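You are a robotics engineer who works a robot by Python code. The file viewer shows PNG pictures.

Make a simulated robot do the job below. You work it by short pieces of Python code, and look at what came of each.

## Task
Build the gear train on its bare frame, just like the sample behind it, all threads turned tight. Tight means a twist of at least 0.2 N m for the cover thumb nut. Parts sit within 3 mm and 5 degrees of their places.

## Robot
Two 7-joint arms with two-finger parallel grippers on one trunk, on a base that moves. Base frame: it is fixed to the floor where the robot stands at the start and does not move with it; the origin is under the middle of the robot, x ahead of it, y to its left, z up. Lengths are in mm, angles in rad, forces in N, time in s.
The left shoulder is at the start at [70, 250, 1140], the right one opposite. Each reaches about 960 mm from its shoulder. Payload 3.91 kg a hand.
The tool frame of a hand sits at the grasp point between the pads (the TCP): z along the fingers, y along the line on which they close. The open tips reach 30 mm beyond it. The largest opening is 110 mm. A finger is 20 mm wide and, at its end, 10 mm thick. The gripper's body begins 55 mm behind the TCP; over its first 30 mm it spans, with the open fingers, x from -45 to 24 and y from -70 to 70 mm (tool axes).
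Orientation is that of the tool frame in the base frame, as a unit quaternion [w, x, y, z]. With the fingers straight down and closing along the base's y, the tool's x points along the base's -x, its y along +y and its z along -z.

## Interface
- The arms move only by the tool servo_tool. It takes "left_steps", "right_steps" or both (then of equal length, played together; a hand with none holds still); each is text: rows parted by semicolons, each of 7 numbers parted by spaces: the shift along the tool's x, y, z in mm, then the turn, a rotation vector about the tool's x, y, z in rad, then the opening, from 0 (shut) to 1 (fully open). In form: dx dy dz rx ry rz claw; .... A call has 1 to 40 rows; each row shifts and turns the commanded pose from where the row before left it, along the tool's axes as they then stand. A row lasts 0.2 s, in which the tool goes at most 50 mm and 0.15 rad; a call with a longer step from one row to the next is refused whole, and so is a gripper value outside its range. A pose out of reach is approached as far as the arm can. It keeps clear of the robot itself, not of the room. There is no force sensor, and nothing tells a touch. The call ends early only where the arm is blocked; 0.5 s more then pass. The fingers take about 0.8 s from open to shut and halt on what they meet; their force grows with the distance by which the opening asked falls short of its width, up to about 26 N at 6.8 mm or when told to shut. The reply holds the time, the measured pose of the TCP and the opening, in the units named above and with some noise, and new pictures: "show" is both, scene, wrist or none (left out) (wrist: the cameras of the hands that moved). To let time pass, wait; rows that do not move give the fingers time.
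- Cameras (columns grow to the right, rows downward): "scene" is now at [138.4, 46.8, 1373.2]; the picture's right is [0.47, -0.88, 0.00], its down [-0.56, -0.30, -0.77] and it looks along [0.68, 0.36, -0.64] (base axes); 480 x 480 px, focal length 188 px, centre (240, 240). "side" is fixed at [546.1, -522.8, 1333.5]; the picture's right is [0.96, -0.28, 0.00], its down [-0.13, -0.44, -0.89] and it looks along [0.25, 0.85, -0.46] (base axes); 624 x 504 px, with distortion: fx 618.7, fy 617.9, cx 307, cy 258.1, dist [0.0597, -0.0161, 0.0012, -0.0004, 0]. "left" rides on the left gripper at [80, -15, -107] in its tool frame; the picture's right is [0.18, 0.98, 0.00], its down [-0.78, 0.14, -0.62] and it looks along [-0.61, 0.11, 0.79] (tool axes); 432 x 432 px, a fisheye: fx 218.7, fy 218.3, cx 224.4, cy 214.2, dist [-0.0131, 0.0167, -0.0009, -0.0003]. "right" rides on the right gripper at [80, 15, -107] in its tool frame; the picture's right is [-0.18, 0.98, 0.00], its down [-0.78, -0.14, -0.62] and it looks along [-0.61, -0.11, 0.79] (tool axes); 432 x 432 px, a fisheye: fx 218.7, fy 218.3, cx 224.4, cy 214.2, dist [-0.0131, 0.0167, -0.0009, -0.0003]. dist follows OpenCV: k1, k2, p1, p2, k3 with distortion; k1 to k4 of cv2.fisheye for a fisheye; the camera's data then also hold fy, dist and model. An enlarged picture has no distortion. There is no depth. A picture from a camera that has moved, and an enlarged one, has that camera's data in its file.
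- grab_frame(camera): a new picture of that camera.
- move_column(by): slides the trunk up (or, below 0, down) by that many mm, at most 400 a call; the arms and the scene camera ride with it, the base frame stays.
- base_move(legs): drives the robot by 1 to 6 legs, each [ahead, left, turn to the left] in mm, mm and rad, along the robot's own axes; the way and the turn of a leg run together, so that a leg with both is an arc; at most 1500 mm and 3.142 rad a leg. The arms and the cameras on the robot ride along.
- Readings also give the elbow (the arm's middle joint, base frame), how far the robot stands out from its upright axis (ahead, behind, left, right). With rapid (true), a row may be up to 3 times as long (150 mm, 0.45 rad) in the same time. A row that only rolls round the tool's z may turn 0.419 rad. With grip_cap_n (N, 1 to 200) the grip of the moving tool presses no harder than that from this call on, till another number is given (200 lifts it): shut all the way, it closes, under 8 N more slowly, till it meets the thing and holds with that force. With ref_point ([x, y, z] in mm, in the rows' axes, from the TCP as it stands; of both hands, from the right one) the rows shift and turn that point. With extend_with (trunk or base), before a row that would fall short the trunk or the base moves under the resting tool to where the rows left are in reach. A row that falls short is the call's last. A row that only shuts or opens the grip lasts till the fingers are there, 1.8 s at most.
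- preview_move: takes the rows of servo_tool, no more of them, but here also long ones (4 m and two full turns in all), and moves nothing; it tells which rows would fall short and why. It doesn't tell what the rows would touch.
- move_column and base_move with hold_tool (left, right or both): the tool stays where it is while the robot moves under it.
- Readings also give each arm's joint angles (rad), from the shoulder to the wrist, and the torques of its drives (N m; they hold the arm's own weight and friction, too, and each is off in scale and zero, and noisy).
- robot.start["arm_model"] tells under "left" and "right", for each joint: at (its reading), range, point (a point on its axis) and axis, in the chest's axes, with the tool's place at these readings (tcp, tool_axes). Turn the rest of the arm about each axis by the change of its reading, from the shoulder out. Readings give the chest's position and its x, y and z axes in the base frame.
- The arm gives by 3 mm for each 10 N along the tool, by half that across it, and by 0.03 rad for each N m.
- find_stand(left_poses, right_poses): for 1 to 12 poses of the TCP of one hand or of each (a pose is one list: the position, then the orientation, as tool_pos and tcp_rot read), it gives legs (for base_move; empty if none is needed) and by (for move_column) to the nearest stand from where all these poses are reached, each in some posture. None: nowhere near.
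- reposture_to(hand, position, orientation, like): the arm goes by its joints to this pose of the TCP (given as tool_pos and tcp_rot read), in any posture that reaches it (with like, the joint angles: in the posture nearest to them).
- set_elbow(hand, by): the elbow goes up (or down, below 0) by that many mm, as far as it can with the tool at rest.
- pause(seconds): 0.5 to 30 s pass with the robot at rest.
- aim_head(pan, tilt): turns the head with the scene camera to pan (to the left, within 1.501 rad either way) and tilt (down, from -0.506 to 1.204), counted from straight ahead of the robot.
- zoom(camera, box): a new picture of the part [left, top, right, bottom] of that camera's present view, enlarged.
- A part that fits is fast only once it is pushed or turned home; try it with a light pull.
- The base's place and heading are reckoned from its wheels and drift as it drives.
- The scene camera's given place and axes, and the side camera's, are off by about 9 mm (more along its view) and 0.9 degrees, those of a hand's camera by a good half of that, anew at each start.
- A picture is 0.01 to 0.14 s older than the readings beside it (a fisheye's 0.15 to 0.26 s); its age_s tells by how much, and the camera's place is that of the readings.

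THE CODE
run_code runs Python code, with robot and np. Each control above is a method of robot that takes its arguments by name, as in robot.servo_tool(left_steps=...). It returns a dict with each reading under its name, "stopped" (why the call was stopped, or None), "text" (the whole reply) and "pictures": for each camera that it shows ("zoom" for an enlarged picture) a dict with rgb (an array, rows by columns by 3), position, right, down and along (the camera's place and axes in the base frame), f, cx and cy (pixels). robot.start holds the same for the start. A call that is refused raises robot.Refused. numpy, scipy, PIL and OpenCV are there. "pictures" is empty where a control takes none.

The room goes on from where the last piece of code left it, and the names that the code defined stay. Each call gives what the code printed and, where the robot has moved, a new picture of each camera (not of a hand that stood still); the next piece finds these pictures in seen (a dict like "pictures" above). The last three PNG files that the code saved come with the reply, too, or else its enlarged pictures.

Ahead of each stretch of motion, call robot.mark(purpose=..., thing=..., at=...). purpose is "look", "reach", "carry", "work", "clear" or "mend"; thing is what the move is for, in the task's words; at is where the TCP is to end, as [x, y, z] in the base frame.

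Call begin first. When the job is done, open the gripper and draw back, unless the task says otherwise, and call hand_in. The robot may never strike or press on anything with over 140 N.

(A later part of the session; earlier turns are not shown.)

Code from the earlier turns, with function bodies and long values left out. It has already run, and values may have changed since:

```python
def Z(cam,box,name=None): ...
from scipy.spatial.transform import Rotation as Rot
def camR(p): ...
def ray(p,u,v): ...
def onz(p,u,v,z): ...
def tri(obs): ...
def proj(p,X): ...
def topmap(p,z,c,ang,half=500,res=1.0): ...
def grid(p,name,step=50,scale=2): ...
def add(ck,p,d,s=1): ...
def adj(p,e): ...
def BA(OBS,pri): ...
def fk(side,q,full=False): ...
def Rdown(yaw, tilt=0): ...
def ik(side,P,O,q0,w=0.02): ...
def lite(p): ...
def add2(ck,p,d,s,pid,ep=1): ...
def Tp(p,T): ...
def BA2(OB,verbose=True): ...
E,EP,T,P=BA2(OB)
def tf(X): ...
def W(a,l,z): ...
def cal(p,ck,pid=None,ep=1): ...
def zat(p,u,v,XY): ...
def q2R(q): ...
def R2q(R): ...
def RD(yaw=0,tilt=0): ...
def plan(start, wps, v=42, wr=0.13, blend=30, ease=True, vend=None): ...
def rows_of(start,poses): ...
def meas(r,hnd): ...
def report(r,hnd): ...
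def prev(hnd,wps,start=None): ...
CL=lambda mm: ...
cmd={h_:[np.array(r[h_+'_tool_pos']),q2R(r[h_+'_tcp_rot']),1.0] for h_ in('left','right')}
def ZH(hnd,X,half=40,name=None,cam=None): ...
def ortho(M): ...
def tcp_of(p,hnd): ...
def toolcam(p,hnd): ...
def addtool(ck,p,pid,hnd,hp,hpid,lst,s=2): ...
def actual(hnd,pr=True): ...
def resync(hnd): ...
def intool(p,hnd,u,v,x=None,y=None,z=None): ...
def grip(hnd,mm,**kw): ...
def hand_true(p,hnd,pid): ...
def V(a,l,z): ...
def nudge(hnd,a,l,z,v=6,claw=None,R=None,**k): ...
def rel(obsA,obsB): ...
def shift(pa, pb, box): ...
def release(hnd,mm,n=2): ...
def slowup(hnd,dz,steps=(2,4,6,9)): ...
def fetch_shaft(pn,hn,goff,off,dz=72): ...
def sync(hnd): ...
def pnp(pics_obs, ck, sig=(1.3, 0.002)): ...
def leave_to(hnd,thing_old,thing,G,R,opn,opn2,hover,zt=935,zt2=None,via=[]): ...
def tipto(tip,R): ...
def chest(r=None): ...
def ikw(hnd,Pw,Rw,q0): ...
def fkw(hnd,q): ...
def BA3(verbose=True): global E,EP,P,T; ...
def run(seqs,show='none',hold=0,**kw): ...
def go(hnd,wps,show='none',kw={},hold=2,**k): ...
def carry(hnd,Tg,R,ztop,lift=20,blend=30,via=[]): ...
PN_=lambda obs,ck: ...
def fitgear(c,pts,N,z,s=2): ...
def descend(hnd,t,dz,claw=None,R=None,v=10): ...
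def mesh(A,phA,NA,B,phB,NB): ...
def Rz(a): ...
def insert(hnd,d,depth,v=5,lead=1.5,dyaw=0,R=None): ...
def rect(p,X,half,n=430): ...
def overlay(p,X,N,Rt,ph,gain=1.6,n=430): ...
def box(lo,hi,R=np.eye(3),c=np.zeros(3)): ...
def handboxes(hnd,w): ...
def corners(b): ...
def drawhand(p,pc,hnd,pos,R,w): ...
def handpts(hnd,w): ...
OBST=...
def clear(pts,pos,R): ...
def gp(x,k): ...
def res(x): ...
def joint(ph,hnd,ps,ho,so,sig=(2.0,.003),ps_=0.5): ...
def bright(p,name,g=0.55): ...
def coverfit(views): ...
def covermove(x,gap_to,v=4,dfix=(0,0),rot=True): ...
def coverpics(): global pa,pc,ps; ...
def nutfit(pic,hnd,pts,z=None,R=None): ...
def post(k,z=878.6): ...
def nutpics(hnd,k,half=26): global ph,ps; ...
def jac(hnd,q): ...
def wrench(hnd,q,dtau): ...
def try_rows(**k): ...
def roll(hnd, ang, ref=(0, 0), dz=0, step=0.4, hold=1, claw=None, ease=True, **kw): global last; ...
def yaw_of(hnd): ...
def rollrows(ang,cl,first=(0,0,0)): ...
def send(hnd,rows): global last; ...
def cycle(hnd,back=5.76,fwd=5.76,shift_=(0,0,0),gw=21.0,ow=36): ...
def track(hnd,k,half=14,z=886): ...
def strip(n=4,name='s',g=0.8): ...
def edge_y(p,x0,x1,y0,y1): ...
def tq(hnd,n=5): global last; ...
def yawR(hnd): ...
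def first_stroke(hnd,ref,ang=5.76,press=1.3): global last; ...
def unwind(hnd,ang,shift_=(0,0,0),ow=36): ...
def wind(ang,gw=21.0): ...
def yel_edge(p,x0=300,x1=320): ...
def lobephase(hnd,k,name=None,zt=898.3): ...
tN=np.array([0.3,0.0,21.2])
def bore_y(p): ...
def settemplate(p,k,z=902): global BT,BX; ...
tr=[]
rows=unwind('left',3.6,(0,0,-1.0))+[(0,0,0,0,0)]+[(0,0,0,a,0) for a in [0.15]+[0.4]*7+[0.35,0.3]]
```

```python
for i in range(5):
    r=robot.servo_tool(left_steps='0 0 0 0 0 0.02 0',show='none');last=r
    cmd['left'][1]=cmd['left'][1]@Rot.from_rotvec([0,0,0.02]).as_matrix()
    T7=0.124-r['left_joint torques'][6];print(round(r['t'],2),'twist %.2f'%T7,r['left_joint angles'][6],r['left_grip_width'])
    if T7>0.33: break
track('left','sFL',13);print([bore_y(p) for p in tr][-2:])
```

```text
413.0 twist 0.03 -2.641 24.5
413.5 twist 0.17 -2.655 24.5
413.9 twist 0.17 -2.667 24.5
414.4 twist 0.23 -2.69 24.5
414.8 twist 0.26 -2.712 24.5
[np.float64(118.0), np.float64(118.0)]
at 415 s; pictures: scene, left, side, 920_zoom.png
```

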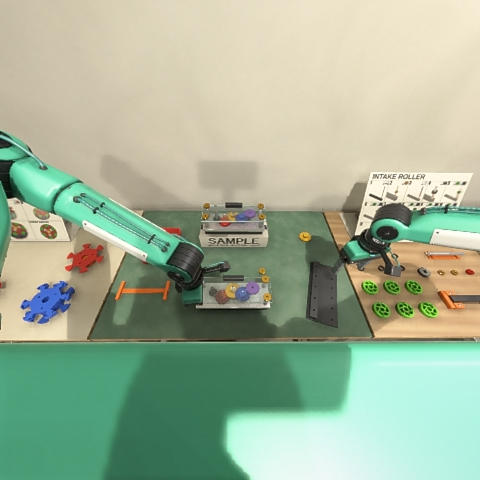

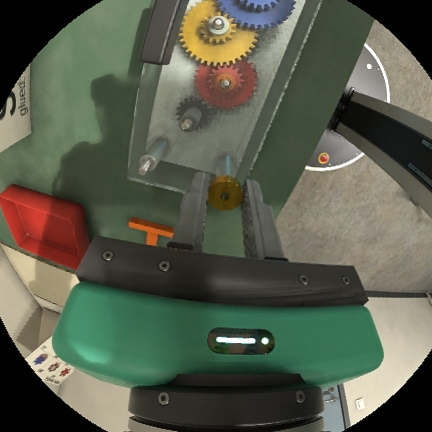

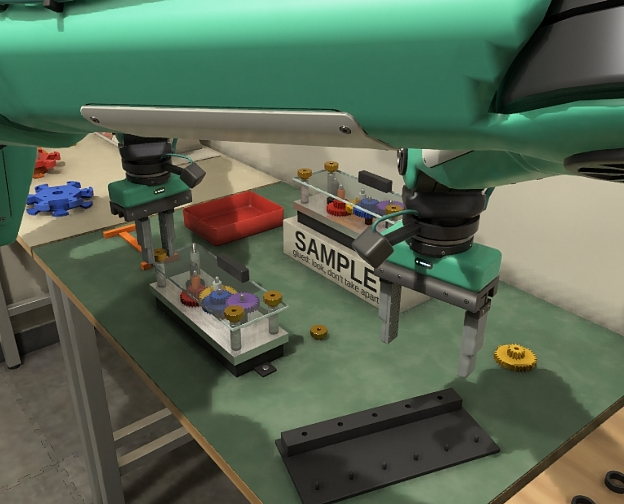

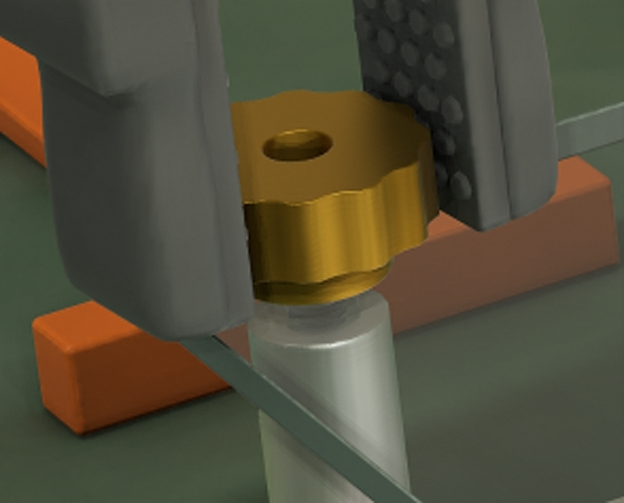

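```python
r=send('left',[(0,0,0,0.1,0),(0,0,0,0.1,0),(0,0,0,0,CL(36))])
c=cmd['left'];y0=yawR('left');y0=y0-2*np.pi if y0>0 else y0;print(y0)
GA=np.r_[P['nA'][:2],833.3];yA=-np.pi
wps=[(np.r_[c[0][:2],962],RD(y0+0.2,0),CL(36)),(W(85,-60,958),RD(yA-0.35,0),CL(40)),(np.r_[GA[:2],925],RD(yA,0),CL(42)),(GA+[0,0,25],RD(yA,0),CL(42))]
OBST['frame']=([-46,-127,790],[47,125,883]);OBST['nutsR']=([-45,-124,880],[45,-96,899]);OBST['nutsL']=([-44,94,880],[45,121,899]);OBST['hd']=([28,-37,880],[44,35,903])
pl=plan(c,wps,wr=0.145,blend=25);r=robot.preview_move(left_steps=rows_of(c,pl+[(GA,RD(yA,0),CL(42))]));print(len(pl),r['text'])
cl_=[clear(handpts('left',42),p_,R_) for p_,R_,_ in pl[3:]+[(GA,RD(yA,0),0)]];mc={k:min(d[k] for d in cl_) for k in OBST};print(mc)
if r['text'].startswith('every') and min(mc.values())>10:
    robot.mark(purpose='reach',thing='cover thumb nut',at=list(GA))
    r=go('left',wps,blend=25,wr=0.145);sync('left')
    ph=ZH('left',P['nA'],55,'h');ps=ZH('left',P['nA']+[0,0,8],26,'s',cam='side');track('left','sFL',13);print(bore_y(tr[-1]));strip(2,'t')
```

```text
left t 416.2 stop None meas [-30.79 105.88 920.1 ] cmd [-31.29 107.7  920.9 ] rot err mrad [-3.26 -0.02 -0.03] w 35.9
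   q [ 1.71  0.46 -2.26  2.3   1.21 -1.03 -2.9 ] tau [19.13 -2.07  2.34  4.03 -0.07 -0.01  0.15] elbow [  48.41  406.72 1312.2 ]
-4.807385718404587
16 every row is in reach
{'box': 69.5, 'top': 23.8, 'nut': 165.2, 'handle': 110.3, 'wall': 258.8, 'tray': 223.3, 'frame': 18.5, 'nutsR': 19.7, 'nutsL': 32.2, 'hd': 26.2}
left t 419.9 stop None meas [ 108.01 -117.39  858.  ] cmd [ 109.74 -115.81  858.3 ] rot err mrad [-6.27 -0.84  2.29] w 42.1
   q [ 1.47 -0.04 -2.05  1.48  1.5  -1.08 -1.58] tau [24.53 -1.92  4.44  2.43 -0.11 -0.03  0.16] elbow [  81.16  210.27 1224.6 ]
  sync [-1.28 -2.38 -0.64] [-6.01 -0.84  0.9 ] diff [-0.91  1.61  0.68]
118.1
at 420 s; pictures: scene, left, side, h.png, s.png, t.png
```

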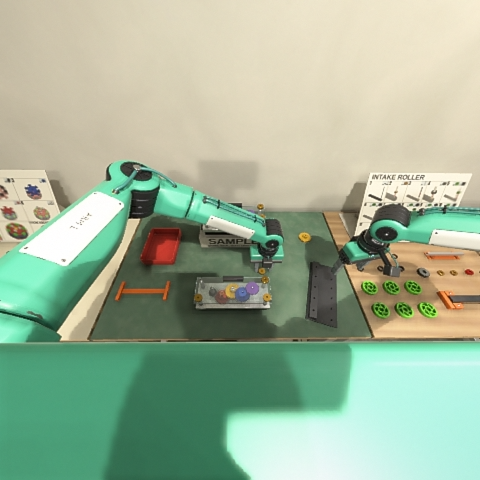

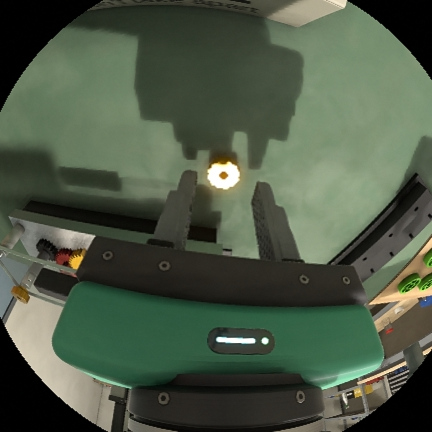

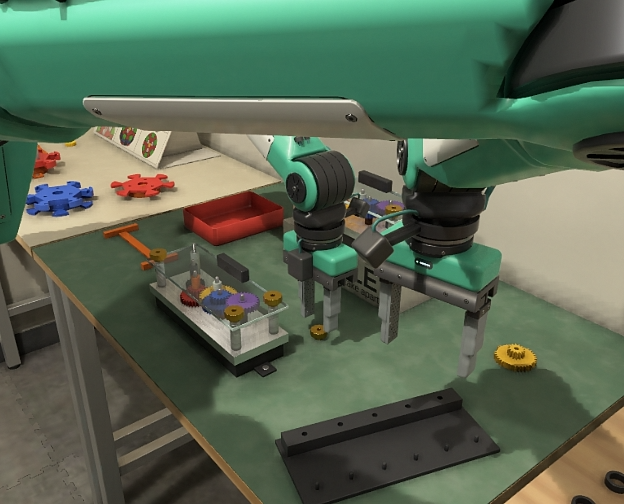

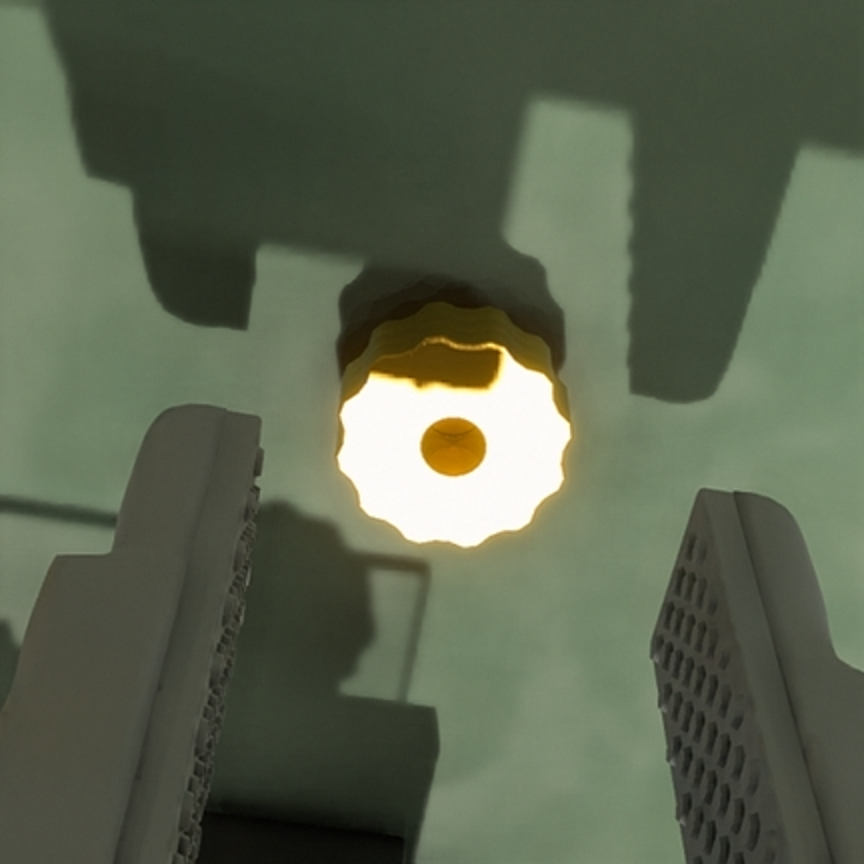

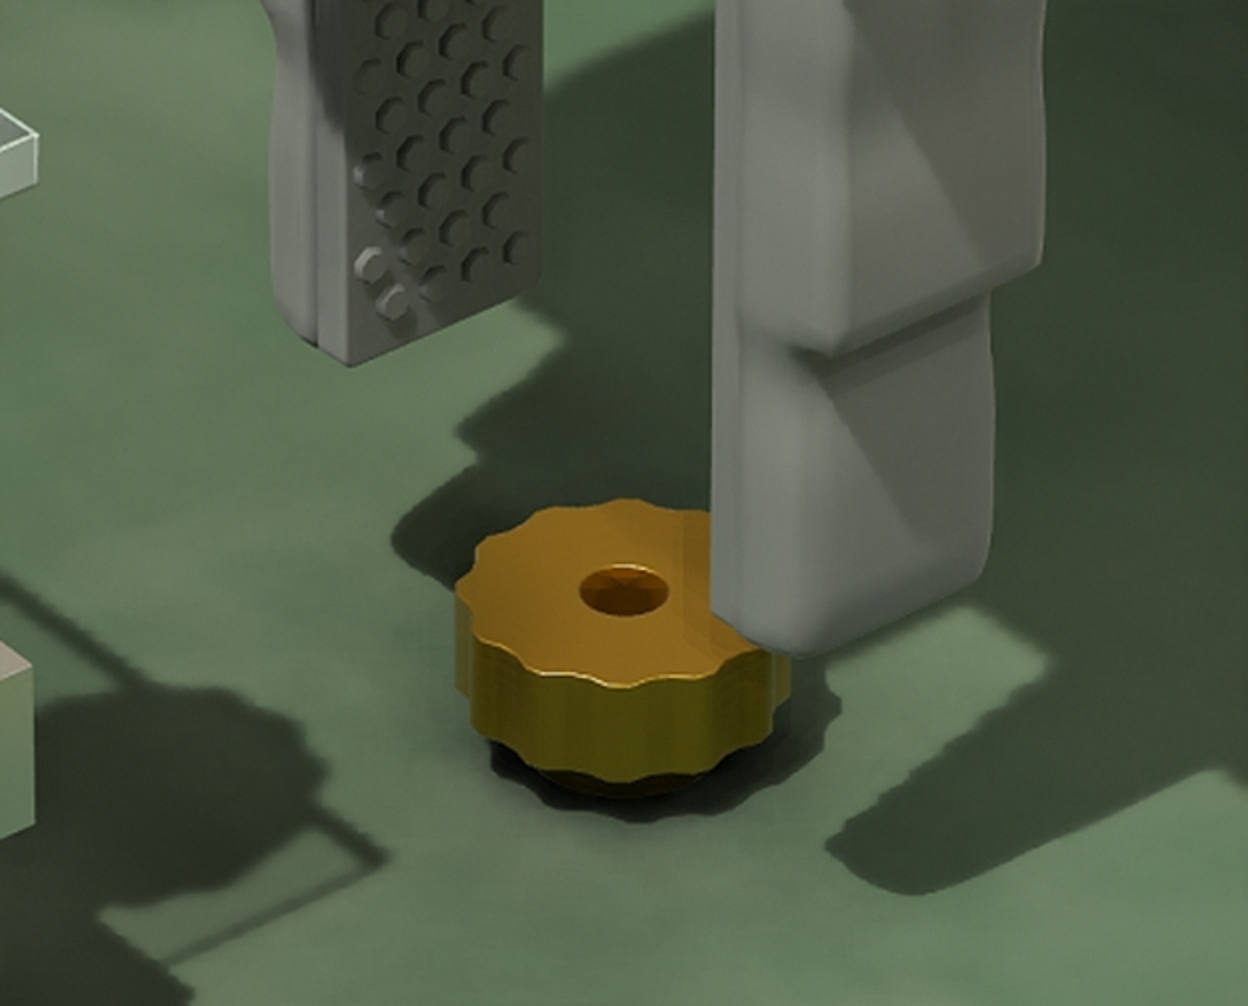

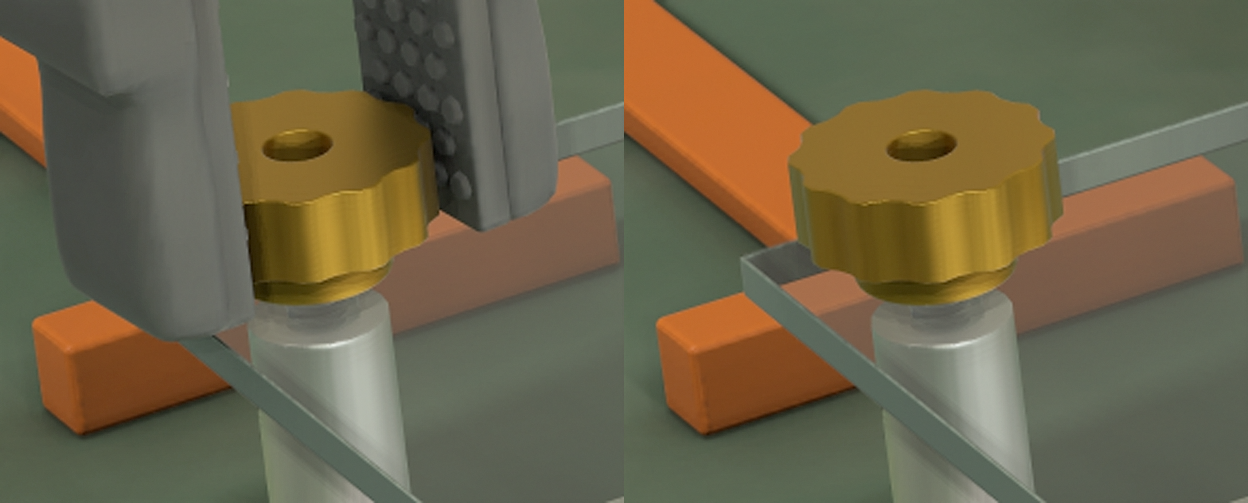

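```python
print(cmd['left'], tf(cmd['left'][0]))
print({k:np.round(v,1) for k,v in P.items()})
```

```text
[array([788.52, 211.42, 857.66]), array([[ 0.93,  0.37,  0.  ],
       [ 0.37, -0.93, -0.01],
       [ 0.  ,  0.01, -1.  ]]), np.float64(0.38181818181818183)] [ 108.47 -118.19  857.66]
{'blk': array([959.5, 627.4, 807.2]), 'blu': array([1083. ,  207.7,  819.8]), 'bx1': array([812.4, 500.8, 797.7]), 'bx2': array([919.8, 231.8, 798.2]), 'bx3': array([812.7, 501.6, 866. ]), 'cBL': array([643.8, 413.7, 835.6]), 'cBR': array([732.9, 180. , 838.9]), 'cFL': array([558. , 380.6, 837.6]), 'cFR': array([649.5, 147.8, 838.8]), 'g1': array([854.8, -52.2, 835. ]), 'g2': array([894.9, -49.9, 834.7]), 'h1': array([626.7, 349.3, 838.4]), 'h2': array([624.4, 311.6, 838.5]), 'h3': array([652.9, 284.4, 838.6]), 'h4': array([650.7, 248.1, 838.7]), 'h5': array([677.2, 223.2, 838.7]), 'nA': array([788.8, 214.1, 813. ]), 'nB': array([934.2, 149.9, 813.6]), 'nC': array([791.2, 118.8, 813.3]), 'nL': array([490.5, 467.2, 812.3]), 'o1': array([732. , -36.8, 825.8]), 'o2': array([799.3, -17.6, 825.2]), 'p1': array([701.6,  -0.6, 867.9]), 'p2': array([746.6,   2.8, 867.7]), 'p3': array([791.4,   6.2, 867.5]), 'p4': array([835.2,  12.5, 867.5]), 'p5': array([881.3,  14.3, 867.2]), 'red': array([876.5, 738.3, 816.8]), 'sBL': array([634.3, 393. , 893.8]), 'sBR': array([714. , 190.8, 894. ]), 'sFL': array([576.6, 370. , 893.9]), 'sFR': array([655.9, 167.8, 894.4]), 'snBL': array([903.6, 499.9, 967.9]), 'snFL': array([846.5, 477.1, 968.1]), 'w1': array([839.1, -16.6, 815.1]), 'w2': array([825.7, -59.9, 815.2]), 'yel': array([775.2, 331.7, 818.6]), 'bx5': array([914.7, 541. , 796.9]), 'bx6': array([914.4, 540.6, 865.9]), 'old_g1': array([857.1, -54.2, 836. ]), 'old_g2': array([896.9, -51.2, 835.9]),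 'old_o1': array([733.3, -37.1, 826.3]), 'old_o2': array([798.7, -18.7, 826.2]), 'old_p1': array([702.6,  -0.8, 868.1]), 'old_p2': array([747.6,   2.6, 868.1]), 'old_p3': array([792.4,   6. , 868.1]), 'old_p4': array([837.1,   9.3, 868.3]), 'old_p5': array([882.2,  12.8, 868.1]), 'old_w1': array([840.3, -16.3, 816. ]), 'old_w2': array([827.1, -60.2, 816.2]), 'pur': array([970.1, 540.7, 806. ]), 't1': array([626.9, 349.6, 886.8]), 't2': array([624.1, 311.4, 887.2]), 't3': array([652.3, 284.1, 887. ]), 't4': array([650.1, 248.6, 887. ]), 't5': array([677.9, 223.3, 887. ])}
at 420 s; pictures: none, as the robot has not moved
```

```python
bright(ph,'h',0.8)
```

```text
at 420 s; pictures: h.png
```

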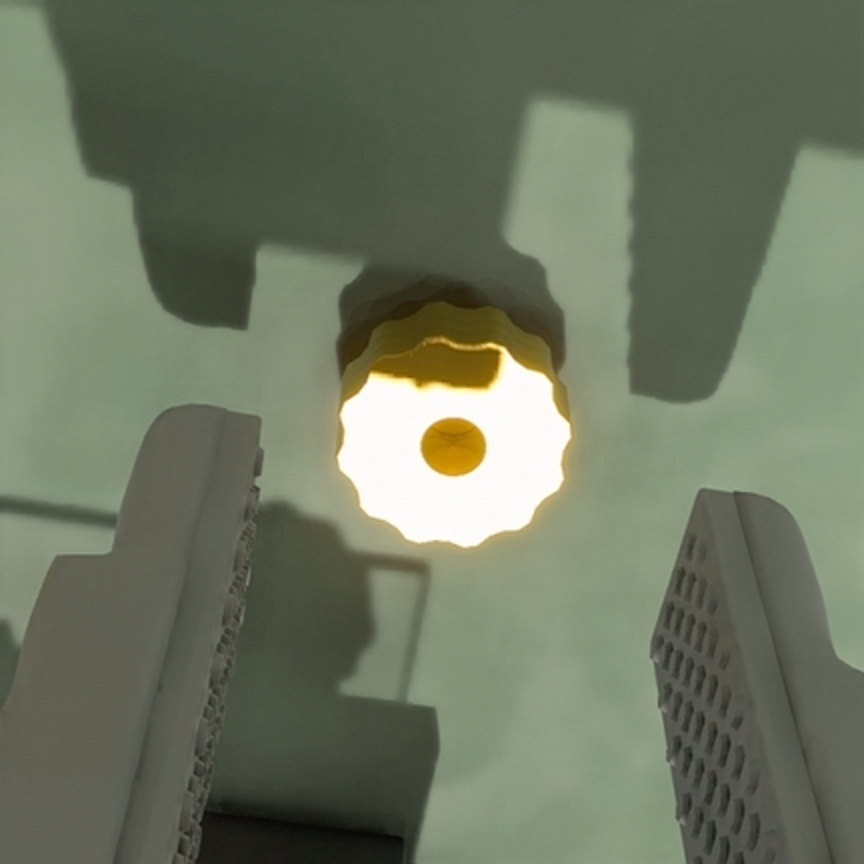

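```python
pts=[(441,339),(499,346),(548,378),(571,432),(562,485),(526,527),(469,547),(410,541),(361,510),(337,457),(343,403),(382,358)]
t,val=nutfit(ph,'left',pts,z=cmd['left'][0][2]-813)
t_,val_=nutfit(ph,'left',pts,R=13.0)
print(intool(ph,'left',453.5/2,446.5/2,z=t[2]))
print(yawR('left'),yA, last['left_joint angles'])
```

```text
nut in tool [ 2.2  -1.63 44.66] R 12.65 valley off -0.046 rad (coh 0.95)
  nut in tool [-0.07 -1.25 48.94] R 13.00 valley off -0.046 rad (coh 0.95)
[ 2.37 -1.65 44.66]
-3.140690034186824 -3.141592653589793 [1.468, -0.037, -2.049, 1.477, 1.499, -1.082, -1.58]
at 420 s; pictures: none, as the robot has not moved
```

```python
Rg=RD(yA+0.04,0)
c=cmd['left'];gp=c[0]+np.r_[(c[1]@np.array([2.0,-1.6,0]))[:2],0]-[0,0,45-20.3]
print(tf(gp),clear(handpts('left',36),gp,Rg))
robot.mark(purpose='reach',thing='fourth cover thumb nut',at=[float(x) for x in gp])
descend('left',[2.0,-1.6,0],45-20.3,claw=36,R=Rg)
grip('left',0)
ph=ZH('left',P['nA'],55);bright(ph,'h',0.8)
```

```text
[ 110.47 -116.59  832.96] {'box': 68.9, 'top': 23.4, 'nut': 174.4, 'handle': 109.7, 'wall': 258.4, 'tray': 312.6, 'frame': 17.0, 'nutsR': 19.6, 'nutsL': 153.8, 'hd': 29.3}
left t 421.0 stop None meas [ 111.27 -116.2   831.5 ] cmd [ 110.47 -116.59  832.96] rot err mrad [-1.97  0.33 -5.15] w 36.2
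   q [ 1.42 -0.05 -2.06  1.42  1.48 -1.07 -1.57] tau [23.99 -3.21  4.37  2.5  -0.05  0.01  0.1 ] elbow [  75.06  212.24 1199.1 ]
left t 421.6 stop None meas [ 111.48 -116.5   831.7 ] cmd [ 110.47 -116.59  832.96] rot err mrad [-1.64  2.31 -5.15] w 24.5
   q [ 1.42 -0.05 -2.06  1.42  1.48 -1.07 -1.57] tau [23.77 -2.88  4.6   2.08  0.03 -0.12  0.08] elbow [  75.06  212.24 1199.1 ]
at 422 s; pictures: scene, left, side, h.png
```

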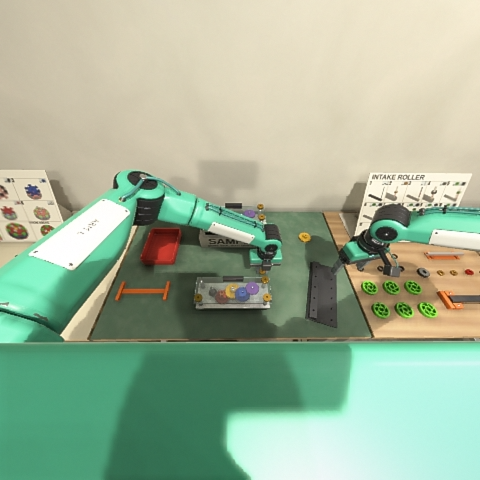

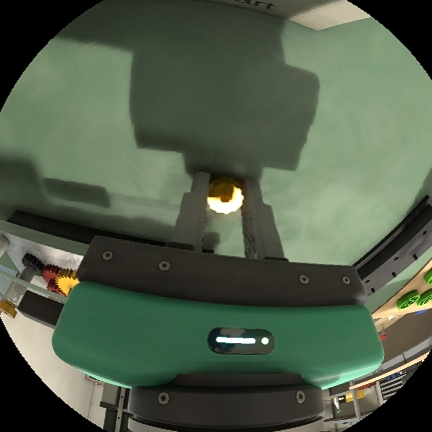

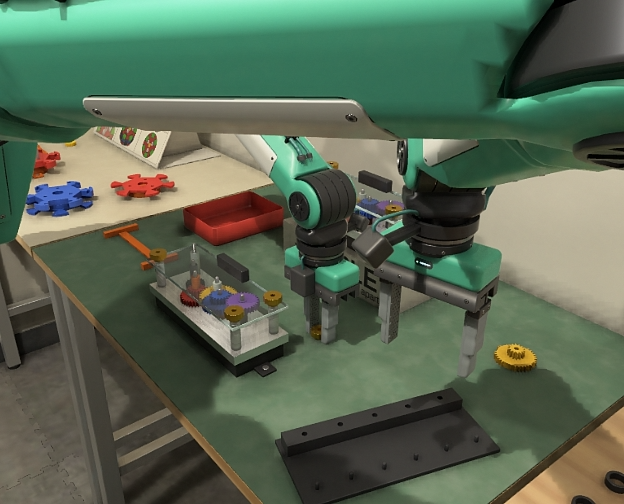

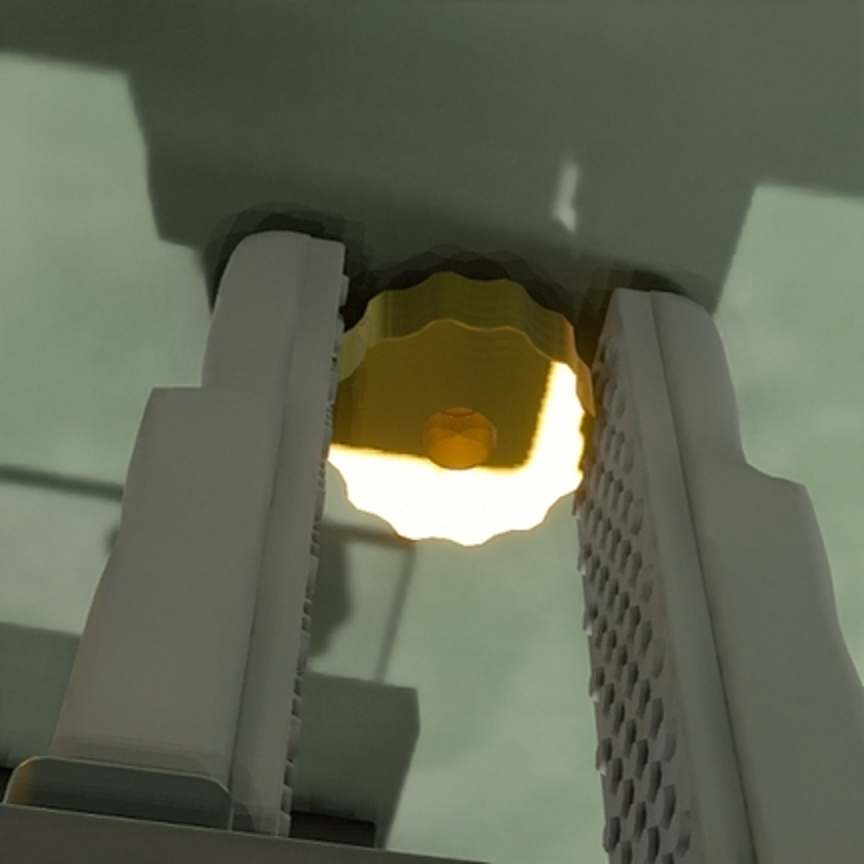

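```python
print(intool(ph,'left',459.5/2,438/2,y=0.0),intool(ph,'left',459.5/2,438/2,z=19),intool(ph,'left',459.5/2,438/2,z=20.3))
sync('left')
c=cmd['left'];p0=tf(c[0])
sb=tf(P['sBL']);print(sb)
Rb=RD(-1.4,0)
wps=[(c[0]+[0,0,30],c[1],0),(W(p0[0],p0[1],952),c[1],0),(W(sb[0],sb[1],955),Rb,0),(W(sb[0],sb[1],937),Rb,0)]
seq=plan(c,wps,wr=0.145,blend=25)
hp=handpts('left',25)
for s in seq: print(np.round(tf(s[0])),min(clear(hp,s[0],s[1]).items(),key=lambda kv:kv[1]))
```

```text
[-1.21  0.   17.5 ] [-2.22  0.18 19.  ] [-3.1   0.34 20.3 ]
  sync [ 1.54 -0.59 -1.4 ] [-1.76  2.94 -4.32] diff [-1.06  1.36  0.28]
[ 31.7  107.34 893.84]
[ 112. -117.  848.] ('nutsR', 21.7)
[ 112. -117.  878.] ('nutsR', 40.2)
[ 112. -117.  918.] ('frame', 54.4)
[ 110. -113.  949.] ('nutsR', 57.7)
[104. -96. 952.] ('nutsR', 53.5)
[ 98. -78. 953.] ('hd', 47.2)
[ 91. -59. 953.] ('hd', 34.8)
[ 85. -41. 953.] ('hd', 27.8)
[ 78. -23. 953.] ('hd', 23.1)
[ 72.  -4. 954.] ('hd', 20.8)
[ 65.  14. 954.] ('hd', 20.8)
[ 59.  32. 954.] ('hd', 21.0)
[ 52.  51. 954.] ('hd', 23.1)
[ 45.  69. 954.] ('nutsL', 28.4)
[ 39.  87. 955.] ('nutsL', 25.7)
[ 34. 102. 955.] ('nutsL', 25.9)
[ 32. 107. 947.] ('nutsL', 18.0)
[ 32. 107. 937.] ('nutsL', 8.0)
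at 422 s; pictures: none, as the robot has not moved
```

```python
robot.mark(purpose='carry',thing='fourth cover thumb nut',at=[float(x) for x in W(sb[0],sb[1],921)])
c=cmd['left']
wps=[(c[0]+[0,0,30],c[1],0),(W(p0[0],p0[1],952),c[1],0),(W(sb[0],sb[1],955),Rb,0),(W(sb[0],sb[1],936),Rb,0)]
go('left',wps,wr=0.145,blend=25,hold=2)
ph=ZH('left',P['sBL']+[0,0,8],45);bright(ph,'h',0.8);ps=ZH('left',P['sBL']+[0,0,10],22,cam='side');bright(ps,'s',0.8)
pw=ZH('left',P['sBL']+[0,0,0],130);bright(pw,'w',0.8)
```

```text
left t 425.7 stop None meas [ 30.46 107.18 938.2 ] cmd [ 31.7  107.34 936.  ] rot err mrad [ 5.63 -0.58  0.07] w 24.5
   q [ 1.67  0.55 -2.12  2.17  1.34 -1.12  0.26] tau [21.04 -1.55  3.62  3.71 -0.02 -0.11  0.09] elbow [  36.97  440.91 1294.8 ]
at 426 s; pictures: scene, left, side, h.png, s.png, w.png
```

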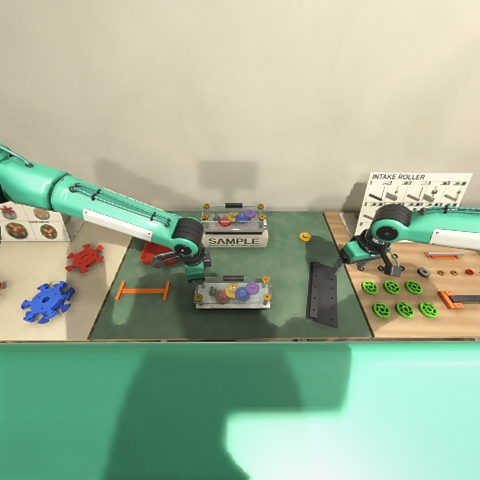

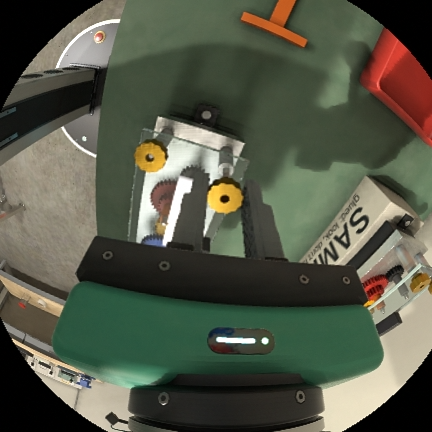

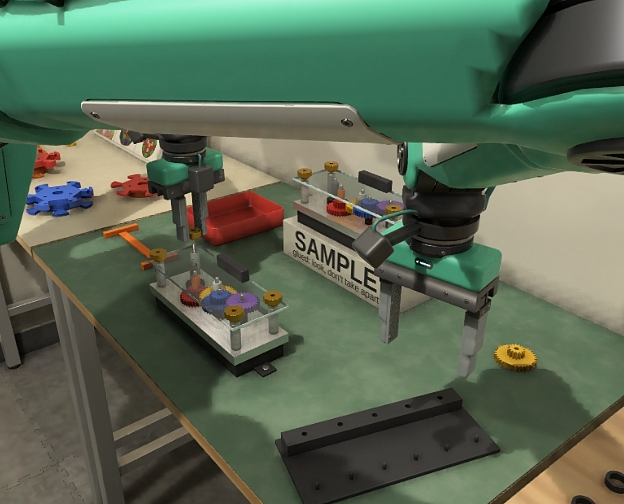

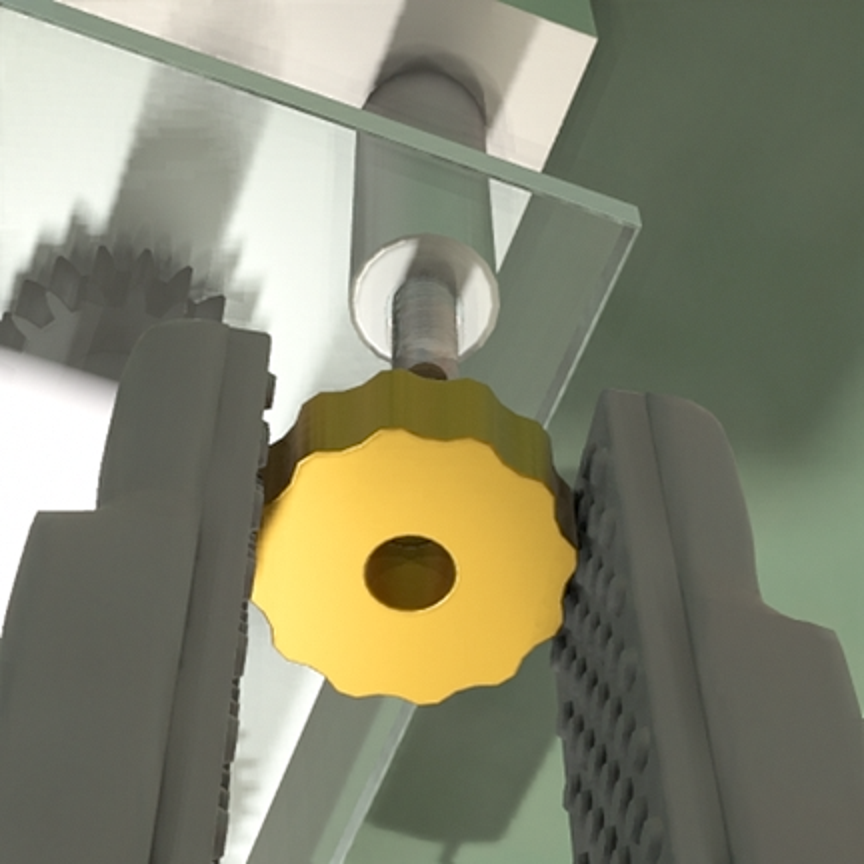

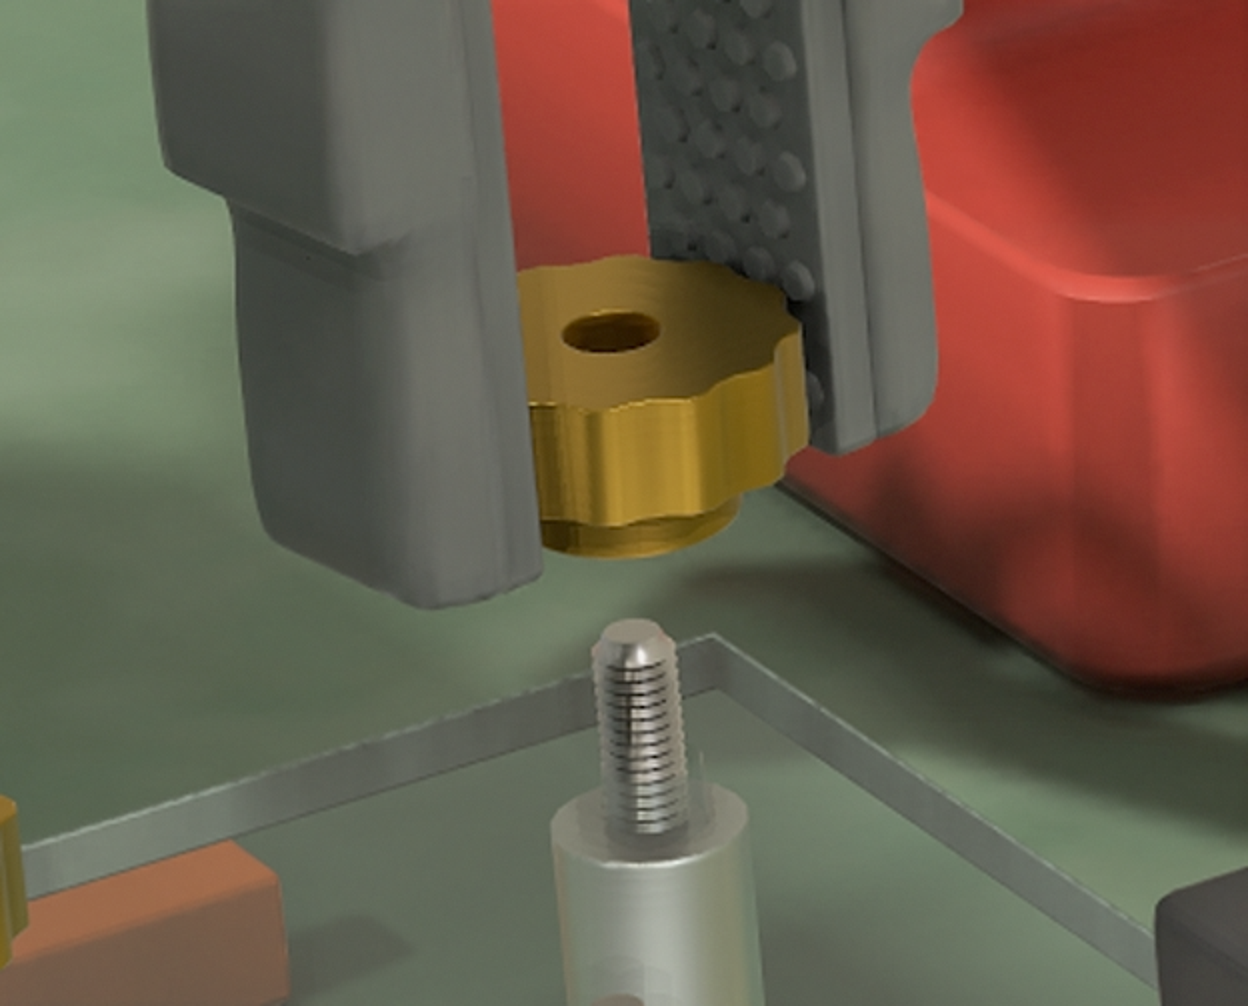

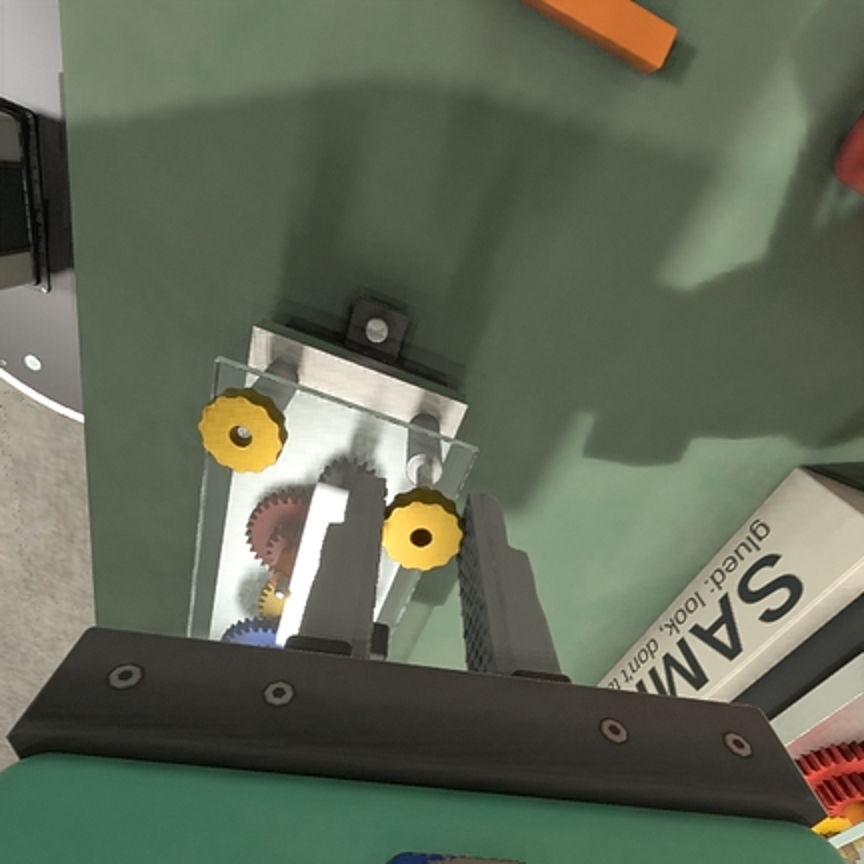

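```python
pa=ZH('left',post('sFL',898.3),22);bright(pa,'a',0.8)
pb=ZH('left',P['t2'],22);bright(pb,'b',1.3)
for p,X in((pa,post('sFL',898.3)),(pb,P['t2']),(ph,post('sBL')),(ph,P['sBL'])): print(2*proj(cal(p,'left'),X))
cs=cal(ps,'side');print(2*proj(cs,P['sBL']),2*proj(cs,post('sBL')))
```

```text
[459.44 456.4 ]
[447.38 424.14]
[427.08 317.6 ]
[428.76 400.18]
[634.54 631.71] [651.69 824.8 ]
at 426 s; pictures: a.png, b.png
```

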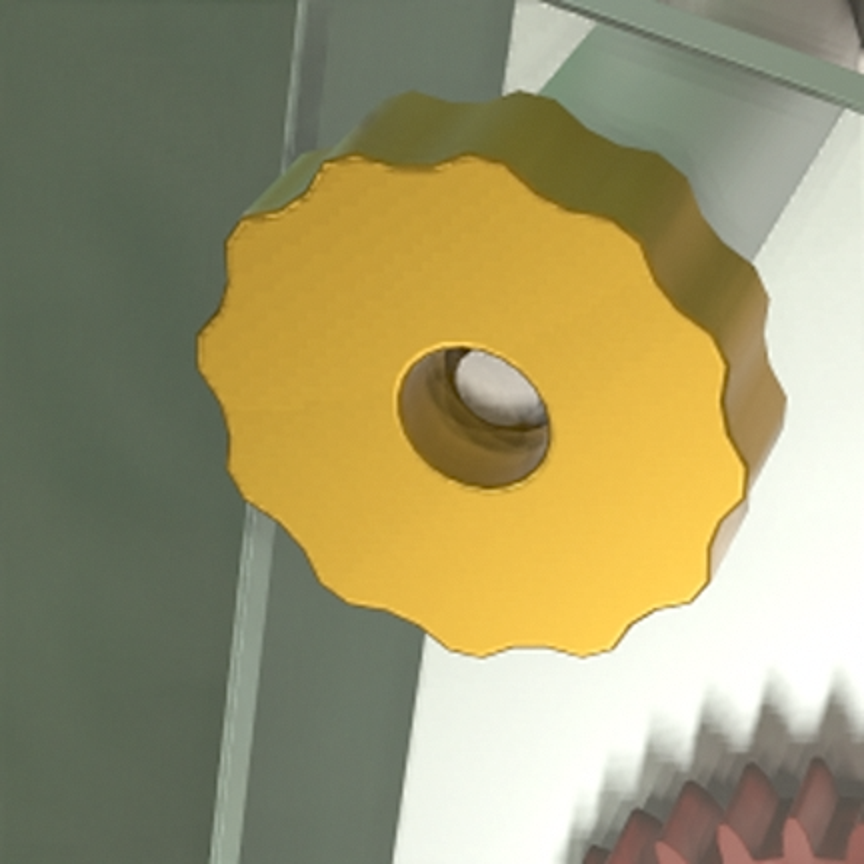

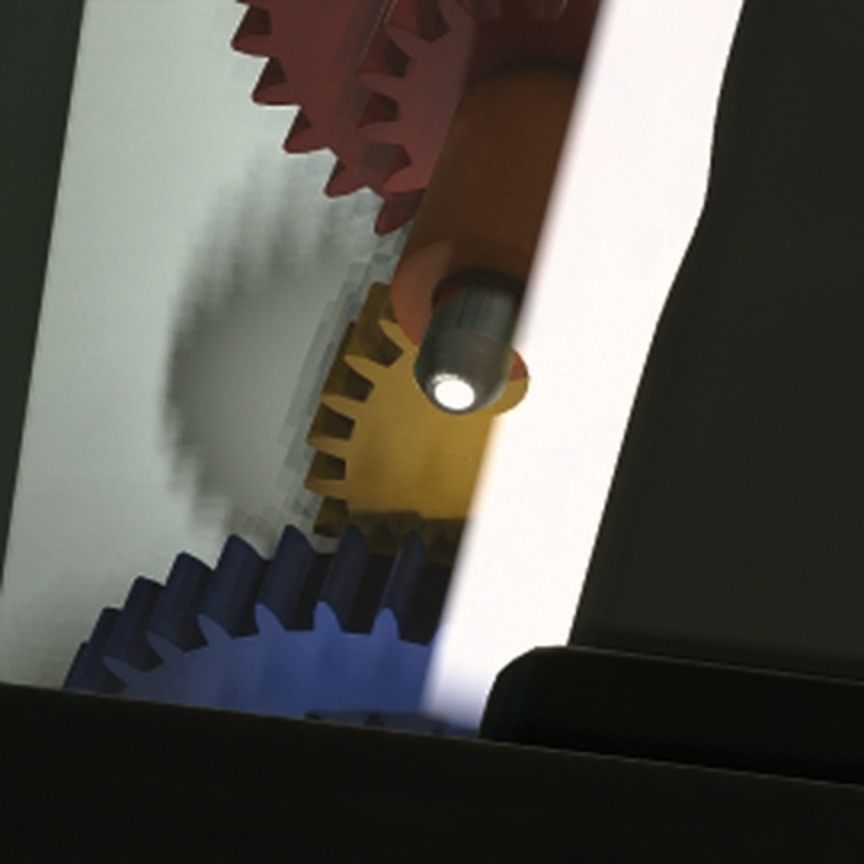

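```python
obs=[(pa,post('sFL',898.3),474/2,418/2),(pb,P['t2'],453/2,391.5/2),(ph,post('sBL'),424.5/2,301.5/2)]
e=pnp(obs,'left',(2.0,.003))
hc=adj(ph,e)
Xb,er=tri([(hc,410.5/2,573/2),(cs,(611+2.6)/2,(331.5+1)/2)])
print(tf(Xb),er,'stud',tf(P['sBL']),'post',tf(post('sBL')))
Xp,er=tri([(hc,424.5/2,301.5/2),(cs,(650+2.6)/2,(822+1)/2)]);print(tf(Xp),er)
print(2*proj(hc,P['sBL']))
print(tf(actual('left',False)[0]),tf(meas(last,'left')[0]))
print(intool(ph,'left',410.5/2,573/2,y=0.0),intool(ph,'left',410.5/2,573/2,z=19))
```

```text
pnp [ 0.1   2.71 -1.8 ] [-3.85 -0.31  2.5 ] res [-0.18  0.75 -0.39 -0.39  0.9  -0.83]
[ 30.92 104.   918.75] [0.5 0.5] stud [ 31.7  107.34 893.84] post [ 31.7  107.34 878.6 ]
[ 31.63 107.19 878.82] [0.1 0.1]
[427.68 379.64]
[ 30.19 107.47 936.74] [ 30.46 107.18 938.2 ]
[-1.84  0.   18.35] [-2.27  0.08 19.  ]
at 426 s; pictures: none, as the robot has not moved
```

```python
nudge('left',0.7,3.2,-8.7,v=4)
ph=ZH('left',P['sBL']+[0,0,4],45);bright(ph,'h',0.8);ps=ZH('left',P['sBL']+[0,0,6],22,cam='side');bright(ps,'s',0.8)
pa=ZH('left',post('sFL',898.3),22);bright(pa,'a',0.8)
```

```text
left t 427.0 stop None meas [ 30.93 110.54 929.6 ] cmd [ 32.4  110.54 927.3 ] rot err mrad [ 5.63 -0.58 -2.66] w 24.5
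   q [ 1.66  0.55 -2.13  2.16  1.33 -1.11  0.25] tau [20.8  -1.58  3.56  3.54  0.07 -0.11  0.13] elbow [  35.62  443.48 1290.7 ]
at 427 s; pictures: scene, left, side, h.png, s.png, a.png
```

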